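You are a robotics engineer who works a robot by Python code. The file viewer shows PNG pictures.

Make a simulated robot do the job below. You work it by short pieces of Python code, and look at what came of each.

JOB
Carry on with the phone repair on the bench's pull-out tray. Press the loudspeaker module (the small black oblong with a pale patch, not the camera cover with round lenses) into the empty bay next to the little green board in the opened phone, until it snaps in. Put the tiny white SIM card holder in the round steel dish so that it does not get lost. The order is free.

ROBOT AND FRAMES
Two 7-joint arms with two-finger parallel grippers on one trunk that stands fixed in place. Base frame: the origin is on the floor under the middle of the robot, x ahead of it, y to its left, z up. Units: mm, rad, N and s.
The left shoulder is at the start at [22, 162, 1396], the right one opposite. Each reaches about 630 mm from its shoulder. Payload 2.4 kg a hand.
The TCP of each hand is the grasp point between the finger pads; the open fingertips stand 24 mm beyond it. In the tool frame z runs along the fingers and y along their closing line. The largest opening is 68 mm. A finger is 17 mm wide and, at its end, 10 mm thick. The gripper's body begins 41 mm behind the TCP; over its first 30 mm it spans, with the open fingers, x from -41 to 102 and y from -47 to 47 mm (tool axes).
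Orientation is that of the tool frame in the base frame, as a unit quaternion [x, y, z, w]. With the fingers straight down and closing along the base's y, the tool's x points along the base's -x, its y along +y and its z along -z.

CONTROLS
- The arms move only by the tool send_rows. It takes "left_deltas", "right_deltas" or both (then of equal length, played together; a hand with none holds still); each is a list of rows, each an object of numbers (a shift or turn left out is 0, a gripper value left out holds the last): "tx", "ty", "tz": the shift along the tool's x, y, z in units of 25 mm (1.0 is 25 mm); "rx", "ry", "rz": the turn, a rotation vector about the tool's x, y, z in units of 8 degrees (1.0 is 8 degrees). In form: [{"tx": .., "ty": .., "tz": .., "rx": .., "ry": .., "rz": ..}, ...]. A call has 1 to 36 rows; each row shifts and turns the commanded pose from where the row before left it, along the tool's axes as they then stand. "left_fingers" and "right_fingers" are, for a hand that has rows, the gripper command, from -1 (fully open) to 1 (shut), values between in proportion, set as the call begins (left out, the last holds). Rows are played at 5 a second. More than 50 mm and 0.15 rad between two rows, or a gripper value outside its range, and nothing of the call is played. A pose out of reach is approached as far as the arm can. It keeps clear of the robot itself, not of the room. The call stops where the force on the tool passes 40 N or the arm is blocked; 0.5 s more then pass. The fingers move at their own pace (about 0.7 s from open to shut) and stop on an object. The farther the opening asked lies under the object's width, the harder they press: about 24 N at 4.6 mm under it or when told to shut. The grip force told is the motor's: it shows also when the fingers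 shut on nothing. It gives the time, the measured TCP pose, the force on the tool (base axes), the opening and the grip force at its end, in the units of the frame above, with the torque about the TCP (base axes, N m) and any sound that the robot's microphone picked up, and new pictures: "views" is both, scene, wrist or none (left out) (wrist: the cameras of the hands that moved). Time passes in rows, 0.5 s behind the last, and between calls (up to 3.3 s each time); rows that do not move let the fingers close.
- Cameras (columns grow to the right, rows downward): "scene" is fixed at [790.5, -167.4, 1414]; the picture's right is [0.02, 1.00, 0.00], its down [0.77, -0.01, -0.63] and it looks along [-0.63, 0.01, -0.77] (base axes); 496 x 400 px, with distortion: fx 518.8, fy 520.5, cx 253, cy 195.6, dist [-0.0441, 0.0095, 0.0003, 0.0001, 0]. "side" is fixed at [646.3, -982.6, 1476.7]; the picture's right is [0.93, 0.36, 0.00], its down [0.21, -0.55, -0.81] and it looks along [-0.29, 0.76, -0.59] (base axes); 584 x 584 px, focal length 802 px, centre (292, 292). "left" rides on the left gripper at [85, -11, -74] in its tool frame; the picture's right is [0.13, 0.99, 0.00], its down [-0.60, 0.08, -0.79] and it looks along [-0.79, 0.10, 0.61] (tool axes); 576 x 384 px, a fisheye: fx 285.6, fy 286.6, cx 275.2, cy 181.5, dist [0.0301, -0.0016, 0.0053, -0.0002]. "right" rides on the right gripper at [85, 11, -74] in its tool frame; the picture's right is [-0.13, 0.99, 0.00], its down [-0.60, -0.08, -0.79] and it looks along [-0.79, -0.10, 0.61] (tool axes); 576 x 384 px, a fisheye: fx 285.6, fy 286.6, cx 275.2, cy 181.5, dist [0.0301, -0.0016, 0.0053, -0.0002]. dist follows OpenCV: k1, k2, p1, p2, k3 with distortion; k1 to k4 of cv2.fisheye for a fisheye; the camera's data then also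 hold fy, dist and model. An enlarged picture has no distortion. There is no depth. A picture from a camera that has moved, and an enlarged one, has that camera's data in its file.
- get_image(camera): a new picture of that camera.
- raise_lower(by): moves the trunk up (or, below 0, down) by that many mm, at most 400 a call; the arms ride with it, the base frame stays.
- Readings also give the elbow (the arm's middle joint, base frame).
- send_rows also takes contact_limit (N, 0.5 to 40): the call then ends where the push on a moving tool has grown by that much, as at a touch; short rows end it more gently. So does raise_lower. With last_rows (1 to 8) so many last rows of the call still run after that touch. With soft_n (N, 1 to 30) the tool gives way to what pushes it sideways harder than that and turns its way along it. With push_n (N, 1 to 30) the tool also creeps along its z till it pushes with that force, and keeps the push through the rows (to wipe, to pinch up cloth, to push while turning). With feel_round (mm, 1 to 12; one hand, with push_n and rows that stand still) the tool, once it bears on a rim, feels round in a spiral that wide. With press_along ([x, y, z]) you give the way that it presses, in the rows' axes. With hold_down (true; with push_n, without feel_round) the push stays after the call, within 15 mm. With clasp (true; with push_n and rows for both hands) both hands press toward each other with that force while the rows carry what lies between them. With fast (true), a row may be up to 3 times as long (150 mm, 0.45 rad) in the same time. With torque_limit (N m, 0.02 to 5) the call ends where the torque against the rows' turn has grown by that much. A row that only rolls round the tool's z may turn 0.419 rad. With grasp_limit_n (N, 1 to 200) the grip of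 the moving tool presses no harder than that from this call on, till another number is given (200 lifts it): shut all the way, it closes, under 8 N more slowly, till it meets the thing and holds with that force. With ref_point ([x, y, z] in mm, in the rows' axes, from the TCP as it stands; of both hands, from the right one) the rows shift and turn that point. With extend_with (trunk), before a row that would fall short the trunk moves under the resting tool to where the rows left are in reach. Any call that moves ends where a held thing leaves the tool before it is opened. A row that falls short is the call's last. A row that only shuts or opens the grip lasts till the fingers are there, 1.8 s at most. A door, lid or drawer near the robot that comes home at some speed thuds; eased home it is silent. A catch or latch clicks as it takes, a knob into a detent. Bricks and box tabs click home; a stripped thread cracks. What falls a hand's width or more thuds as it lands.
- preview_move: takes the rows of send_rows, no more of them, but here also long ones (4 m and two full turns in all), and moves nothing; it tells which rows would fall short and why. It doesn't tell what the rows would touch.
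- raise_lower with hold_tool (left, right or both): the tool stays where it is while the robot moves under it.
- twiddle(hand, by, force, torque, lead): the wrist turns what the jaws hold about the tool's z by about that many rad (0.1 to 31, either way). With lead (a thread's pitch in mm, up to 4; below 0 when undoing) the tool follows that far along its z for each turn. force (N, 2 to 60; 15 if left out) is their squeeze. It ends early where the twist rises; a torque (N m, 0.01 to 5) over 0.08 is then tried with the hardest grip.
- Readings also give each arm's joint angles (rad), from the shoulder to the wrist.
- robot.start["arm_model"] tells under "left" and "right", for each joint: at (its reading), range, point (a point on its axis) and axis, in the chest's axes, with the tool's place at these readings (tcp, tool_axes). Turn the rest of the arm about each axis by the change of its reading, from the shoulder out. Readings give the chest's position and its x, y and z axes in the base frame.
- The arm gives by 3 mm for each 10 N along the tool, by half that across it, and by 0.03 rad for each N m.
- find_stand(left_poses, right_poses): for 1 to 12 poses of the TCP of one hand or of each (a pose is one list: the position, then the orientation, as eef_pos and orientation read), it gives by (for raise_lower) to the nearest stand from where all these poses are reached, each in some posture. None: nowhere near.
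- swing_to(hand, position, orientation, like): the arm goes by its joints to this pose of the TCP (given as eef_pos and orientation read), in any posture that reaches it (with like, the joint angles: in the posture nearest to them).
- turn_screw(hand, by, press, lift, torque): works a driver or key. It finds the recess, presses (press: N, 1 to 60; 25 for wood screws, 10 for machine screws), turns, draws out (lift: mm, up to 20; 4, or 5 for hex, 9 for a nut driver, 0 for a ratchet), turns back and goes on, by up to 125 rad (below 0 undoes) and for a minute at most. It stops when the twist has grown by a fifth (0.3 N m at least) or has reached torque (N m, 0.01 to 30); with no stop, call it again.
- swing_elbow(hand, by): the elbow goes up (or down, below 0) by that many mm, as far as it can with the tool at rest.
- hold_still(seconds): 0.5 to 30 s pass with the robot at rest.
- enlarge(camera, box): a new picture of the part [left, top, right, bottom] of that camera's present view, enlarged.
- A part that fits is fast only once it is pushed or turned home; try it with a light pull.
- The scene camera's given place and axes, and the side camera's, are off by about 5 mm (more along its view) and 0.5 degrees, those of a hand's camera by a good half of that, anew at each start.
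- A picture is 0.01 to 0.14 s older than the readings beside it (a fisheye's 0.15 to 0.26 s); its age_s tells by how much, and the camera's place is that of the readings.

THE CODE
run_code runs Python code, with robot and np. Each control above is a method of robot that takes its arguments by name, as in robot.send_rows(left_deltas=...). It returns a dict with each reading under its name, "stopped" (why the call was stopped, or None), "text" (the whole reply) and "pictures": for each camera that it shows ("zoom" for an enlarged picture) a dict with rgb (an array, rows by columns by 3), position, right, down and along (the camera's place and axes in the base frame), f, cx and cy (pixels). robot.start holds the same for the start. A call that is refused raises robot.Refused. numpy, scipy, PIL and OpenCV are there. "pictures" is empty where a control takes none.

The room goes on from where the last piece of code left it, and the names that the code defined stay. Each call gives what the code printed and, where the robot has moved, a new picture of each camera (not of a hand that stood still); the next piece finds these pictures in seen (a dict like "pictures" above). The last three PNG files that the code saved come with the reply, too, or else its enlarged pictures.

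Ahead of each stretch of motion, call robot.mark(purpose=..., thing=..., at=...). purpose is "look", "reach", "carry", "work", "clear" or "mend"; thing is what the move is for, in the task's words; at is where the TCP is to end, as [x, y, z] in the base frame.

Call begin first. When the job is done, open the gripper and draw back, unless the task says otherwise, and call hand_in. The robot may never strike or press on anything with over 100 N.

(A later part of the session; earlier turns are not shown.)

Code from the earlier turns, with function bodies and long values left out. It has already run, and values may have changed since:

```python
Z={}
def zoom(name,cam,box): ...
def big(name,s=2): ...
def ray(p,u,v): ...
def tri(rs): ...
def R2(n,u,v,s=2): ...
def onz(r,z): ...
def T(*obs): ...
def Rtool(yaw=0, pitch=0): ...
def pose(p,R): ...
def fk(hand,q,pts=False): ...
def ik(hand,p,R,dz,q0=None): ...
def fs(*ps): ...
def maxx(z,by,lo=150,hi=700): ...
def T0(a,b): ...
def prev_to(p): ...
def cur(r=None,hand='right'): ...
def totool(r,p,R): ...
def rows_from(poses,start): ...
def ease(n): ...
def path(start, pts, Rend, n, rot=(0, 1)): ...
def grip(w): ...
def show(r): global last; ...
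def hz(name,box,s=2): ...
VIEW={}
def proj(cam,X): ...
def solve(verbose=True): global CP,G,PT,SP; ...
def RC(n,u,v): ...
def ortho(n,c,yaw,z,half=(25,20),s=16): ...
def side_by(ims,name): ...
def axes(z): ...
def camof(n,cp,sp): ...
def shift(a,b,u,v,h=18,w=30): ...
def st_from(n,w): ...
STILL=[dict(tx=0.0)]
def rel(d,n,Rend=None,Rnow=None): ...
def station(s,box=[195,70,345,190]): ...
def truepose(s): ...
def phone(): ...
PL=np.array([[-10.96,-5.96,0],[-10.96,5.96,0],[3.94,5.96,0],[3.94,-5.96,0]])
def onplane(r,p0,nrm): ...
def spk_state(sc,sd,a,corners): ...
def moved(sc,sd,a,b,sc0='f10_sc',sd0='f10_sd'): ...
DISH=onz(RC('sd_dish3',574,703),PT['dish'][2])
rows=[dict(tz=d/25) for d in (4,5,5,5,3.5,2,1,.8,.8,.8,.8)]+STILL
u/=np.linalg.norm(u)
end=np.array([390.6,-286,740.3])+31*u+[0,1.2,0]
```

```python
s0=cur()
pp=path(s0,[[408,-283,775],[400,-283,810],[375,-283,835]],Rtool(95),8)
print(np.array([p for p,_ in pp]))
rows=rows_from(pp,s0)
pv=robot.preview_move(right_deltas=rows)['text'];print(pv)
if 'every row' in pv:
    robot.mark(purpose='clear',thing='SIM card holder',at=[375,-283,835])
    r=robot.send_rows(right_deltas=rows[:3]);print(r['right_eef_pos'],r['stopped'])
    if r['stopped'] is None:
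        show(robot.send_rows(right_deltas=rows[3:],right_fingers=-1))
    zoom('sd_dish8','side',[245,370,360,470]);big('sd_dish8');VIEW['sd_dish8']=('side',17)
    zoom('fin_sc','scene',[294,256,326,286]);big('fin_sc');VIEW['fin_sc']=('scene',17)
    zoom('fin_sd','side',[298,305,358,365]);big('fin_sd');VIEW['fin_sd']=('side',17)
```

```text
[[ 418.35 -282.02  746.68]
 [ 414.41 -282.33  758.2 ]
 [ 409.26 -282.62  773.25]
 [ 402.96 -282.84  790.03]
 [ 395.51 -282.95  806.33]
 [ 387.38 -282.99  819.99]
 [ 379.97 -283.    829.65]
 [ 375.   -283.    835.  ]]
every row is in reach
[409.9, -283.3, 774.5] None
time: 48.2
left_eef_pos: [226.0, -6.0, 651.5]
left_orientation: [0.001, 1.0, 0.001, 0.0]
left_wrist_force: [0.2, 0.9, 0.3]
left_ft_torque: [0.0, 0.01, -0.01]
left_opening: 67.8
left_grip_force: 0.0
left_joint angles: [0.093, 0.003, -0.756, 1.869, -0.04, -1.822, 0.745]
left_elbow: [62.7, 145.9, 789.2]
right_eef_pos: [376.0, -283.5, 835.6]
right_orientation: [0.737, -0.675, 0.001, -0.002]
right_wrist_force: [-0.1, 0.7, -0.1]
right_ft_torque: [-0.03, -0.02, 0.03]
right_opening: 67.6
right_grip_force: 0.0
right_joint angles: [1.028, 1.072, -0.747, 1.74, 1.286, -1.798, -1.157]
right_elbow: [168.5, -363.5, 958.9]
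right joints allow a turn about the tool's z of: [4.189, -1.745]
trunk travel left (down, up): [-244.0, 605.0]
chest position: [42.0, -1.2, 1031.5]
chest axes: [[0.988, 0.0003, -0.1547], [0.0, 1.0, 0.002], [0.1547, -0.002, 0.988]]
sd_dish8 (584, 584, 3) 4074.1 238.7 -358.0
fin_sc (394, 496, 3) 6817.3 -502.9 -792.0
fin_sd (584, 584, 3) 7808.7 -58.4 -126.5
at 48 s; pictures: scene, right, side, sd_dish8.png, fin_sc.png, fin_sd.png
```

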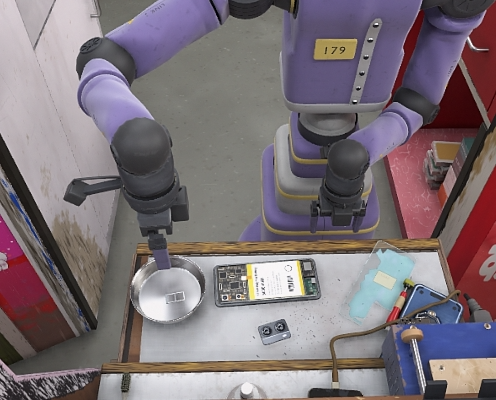

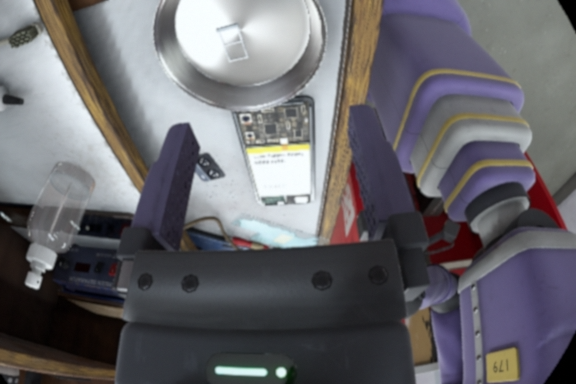

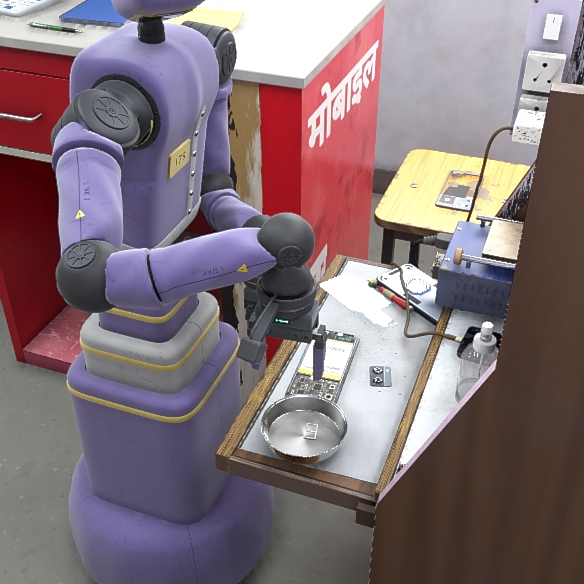

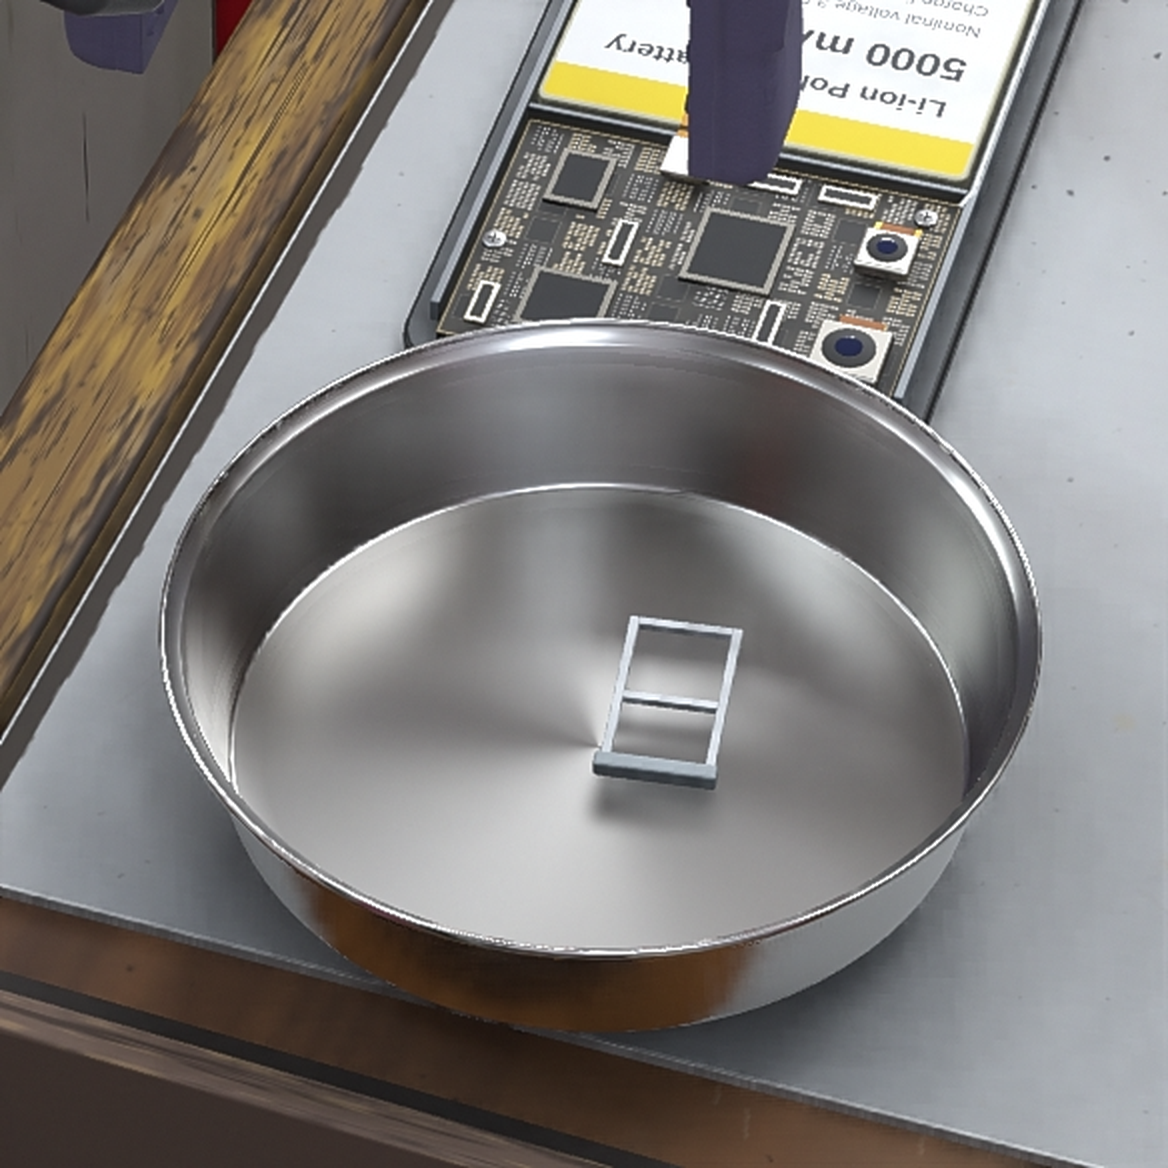

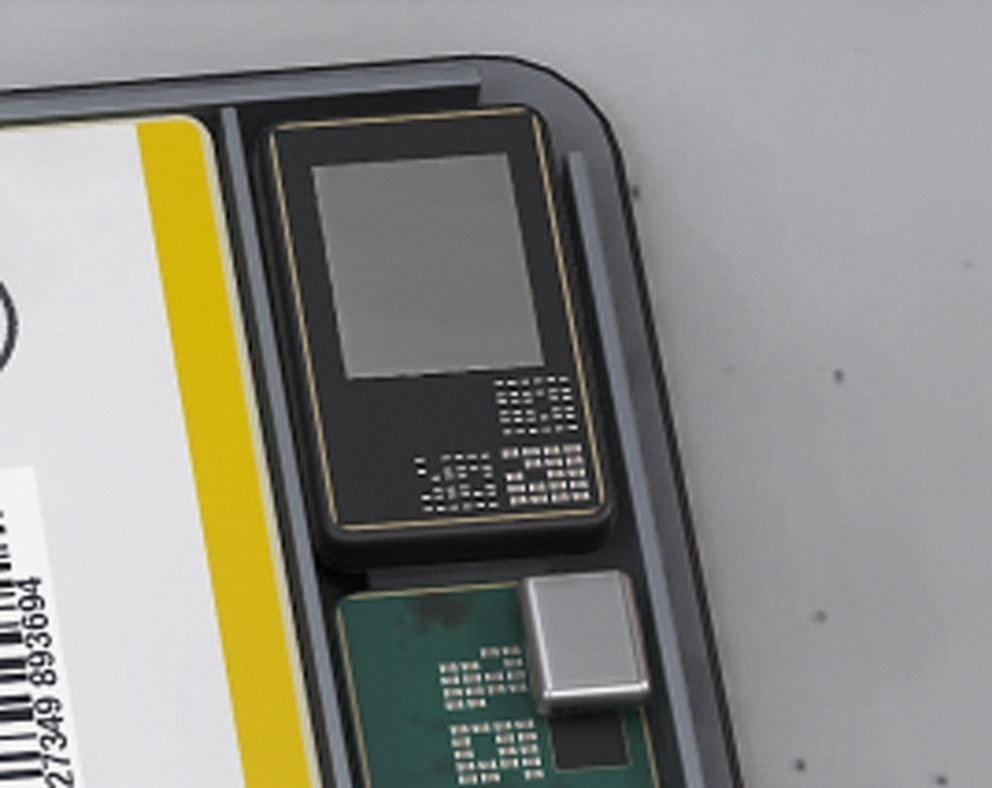

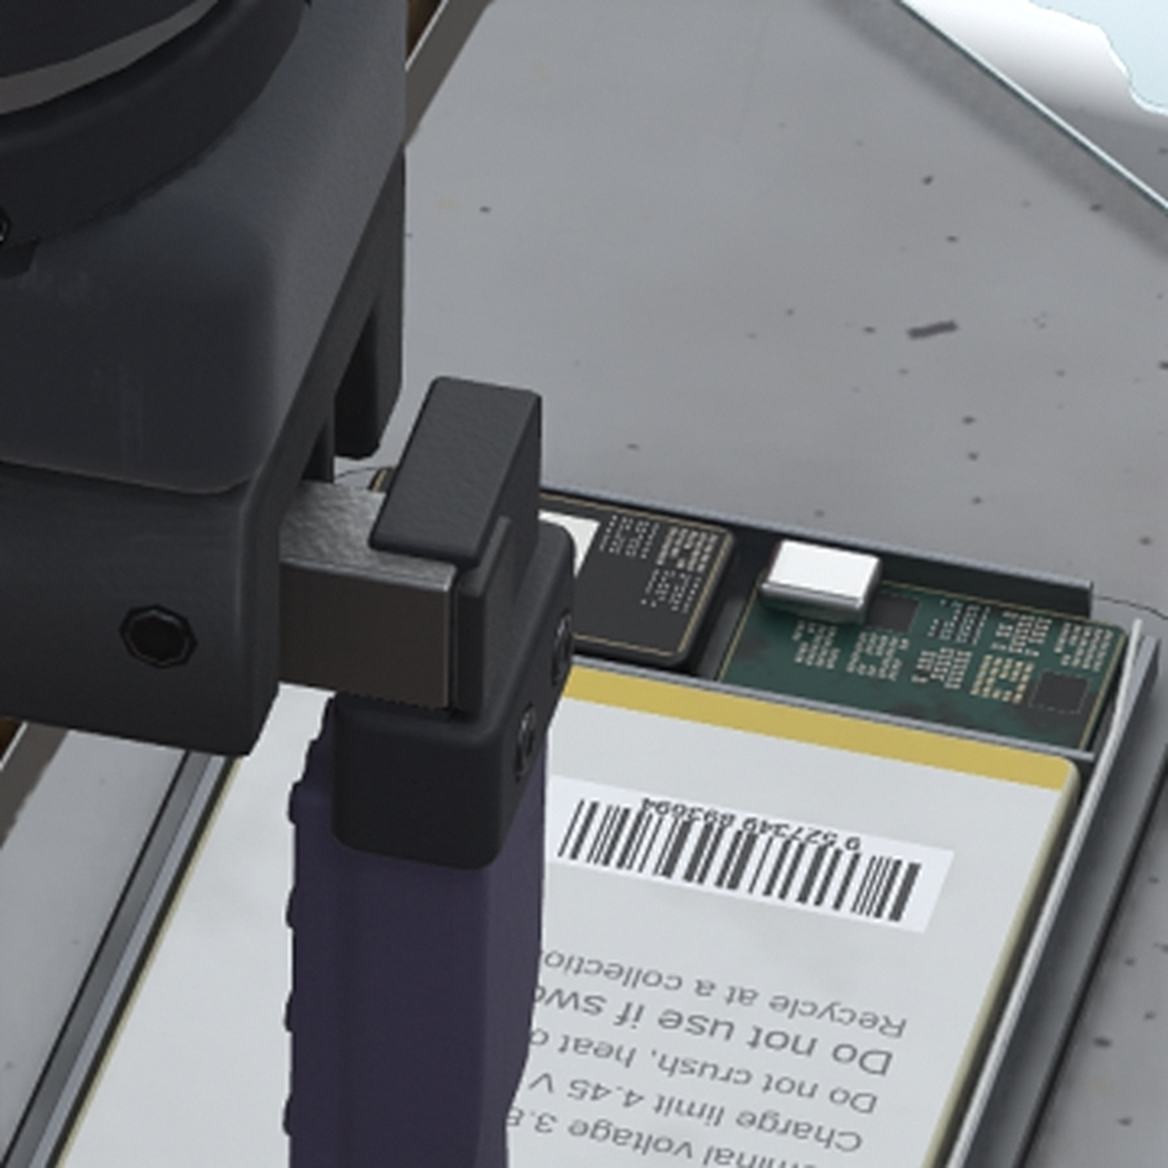

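```python
B,BR=phone()
X,e=tri([RC('fin_sc',544,365),RC('fin_sd',599,520)]);off=(X-B)@BR-PL[2];print('speaker',off,'underside over floor',X[2]-4.12-PT['ew_bot0'][2],e)
D=onz(RC('sd_dish8',600,747),PT['dish'][2]);print('dish',D,'from start',np.linalg.norm(D-PT['dish']))
zoom('fin_w','scene',[110,220,470,400]);big('fin_w')
```

```text
speaker [0.01 0.2  0.87] underside over floor 0.40262893536907995 [np.float64(0.05004694794175227), np.float64(0.05004694794182111)]
dish [ 399.9  -286.25  708.99] from start 35.42085853059485
fin_w (394, 496, 3) 706.1 196.5 108.9
at 48 s; pictures: fin_w.png
```

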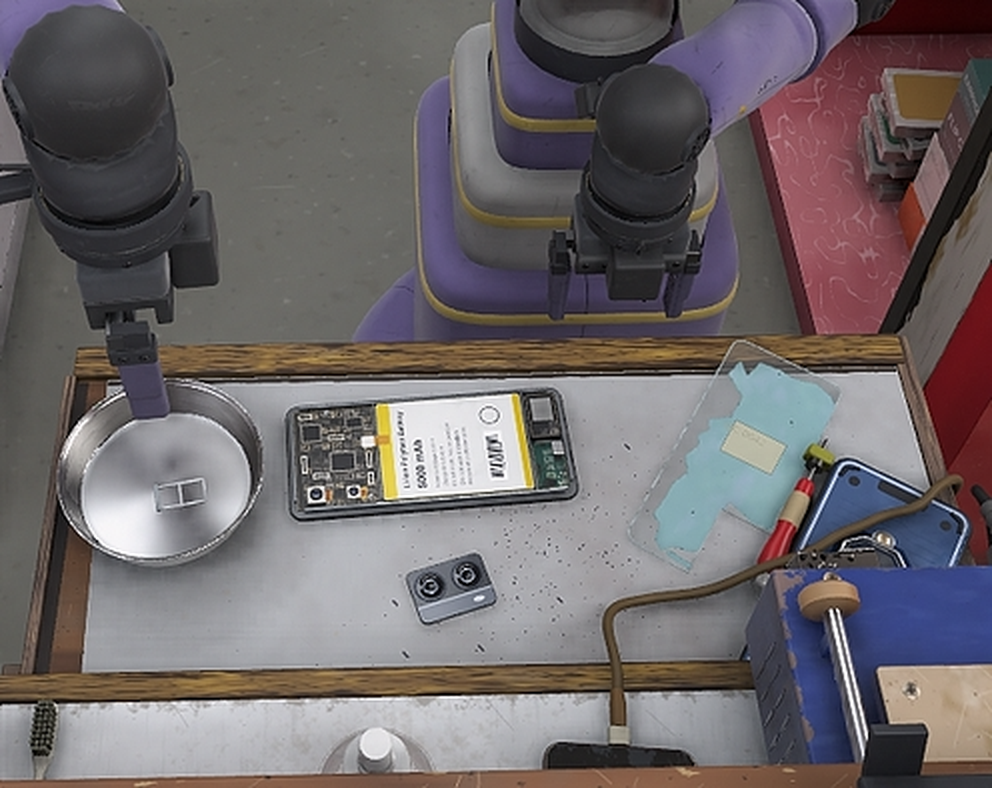

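Request:
hand_in()

```text
Handed in.
```

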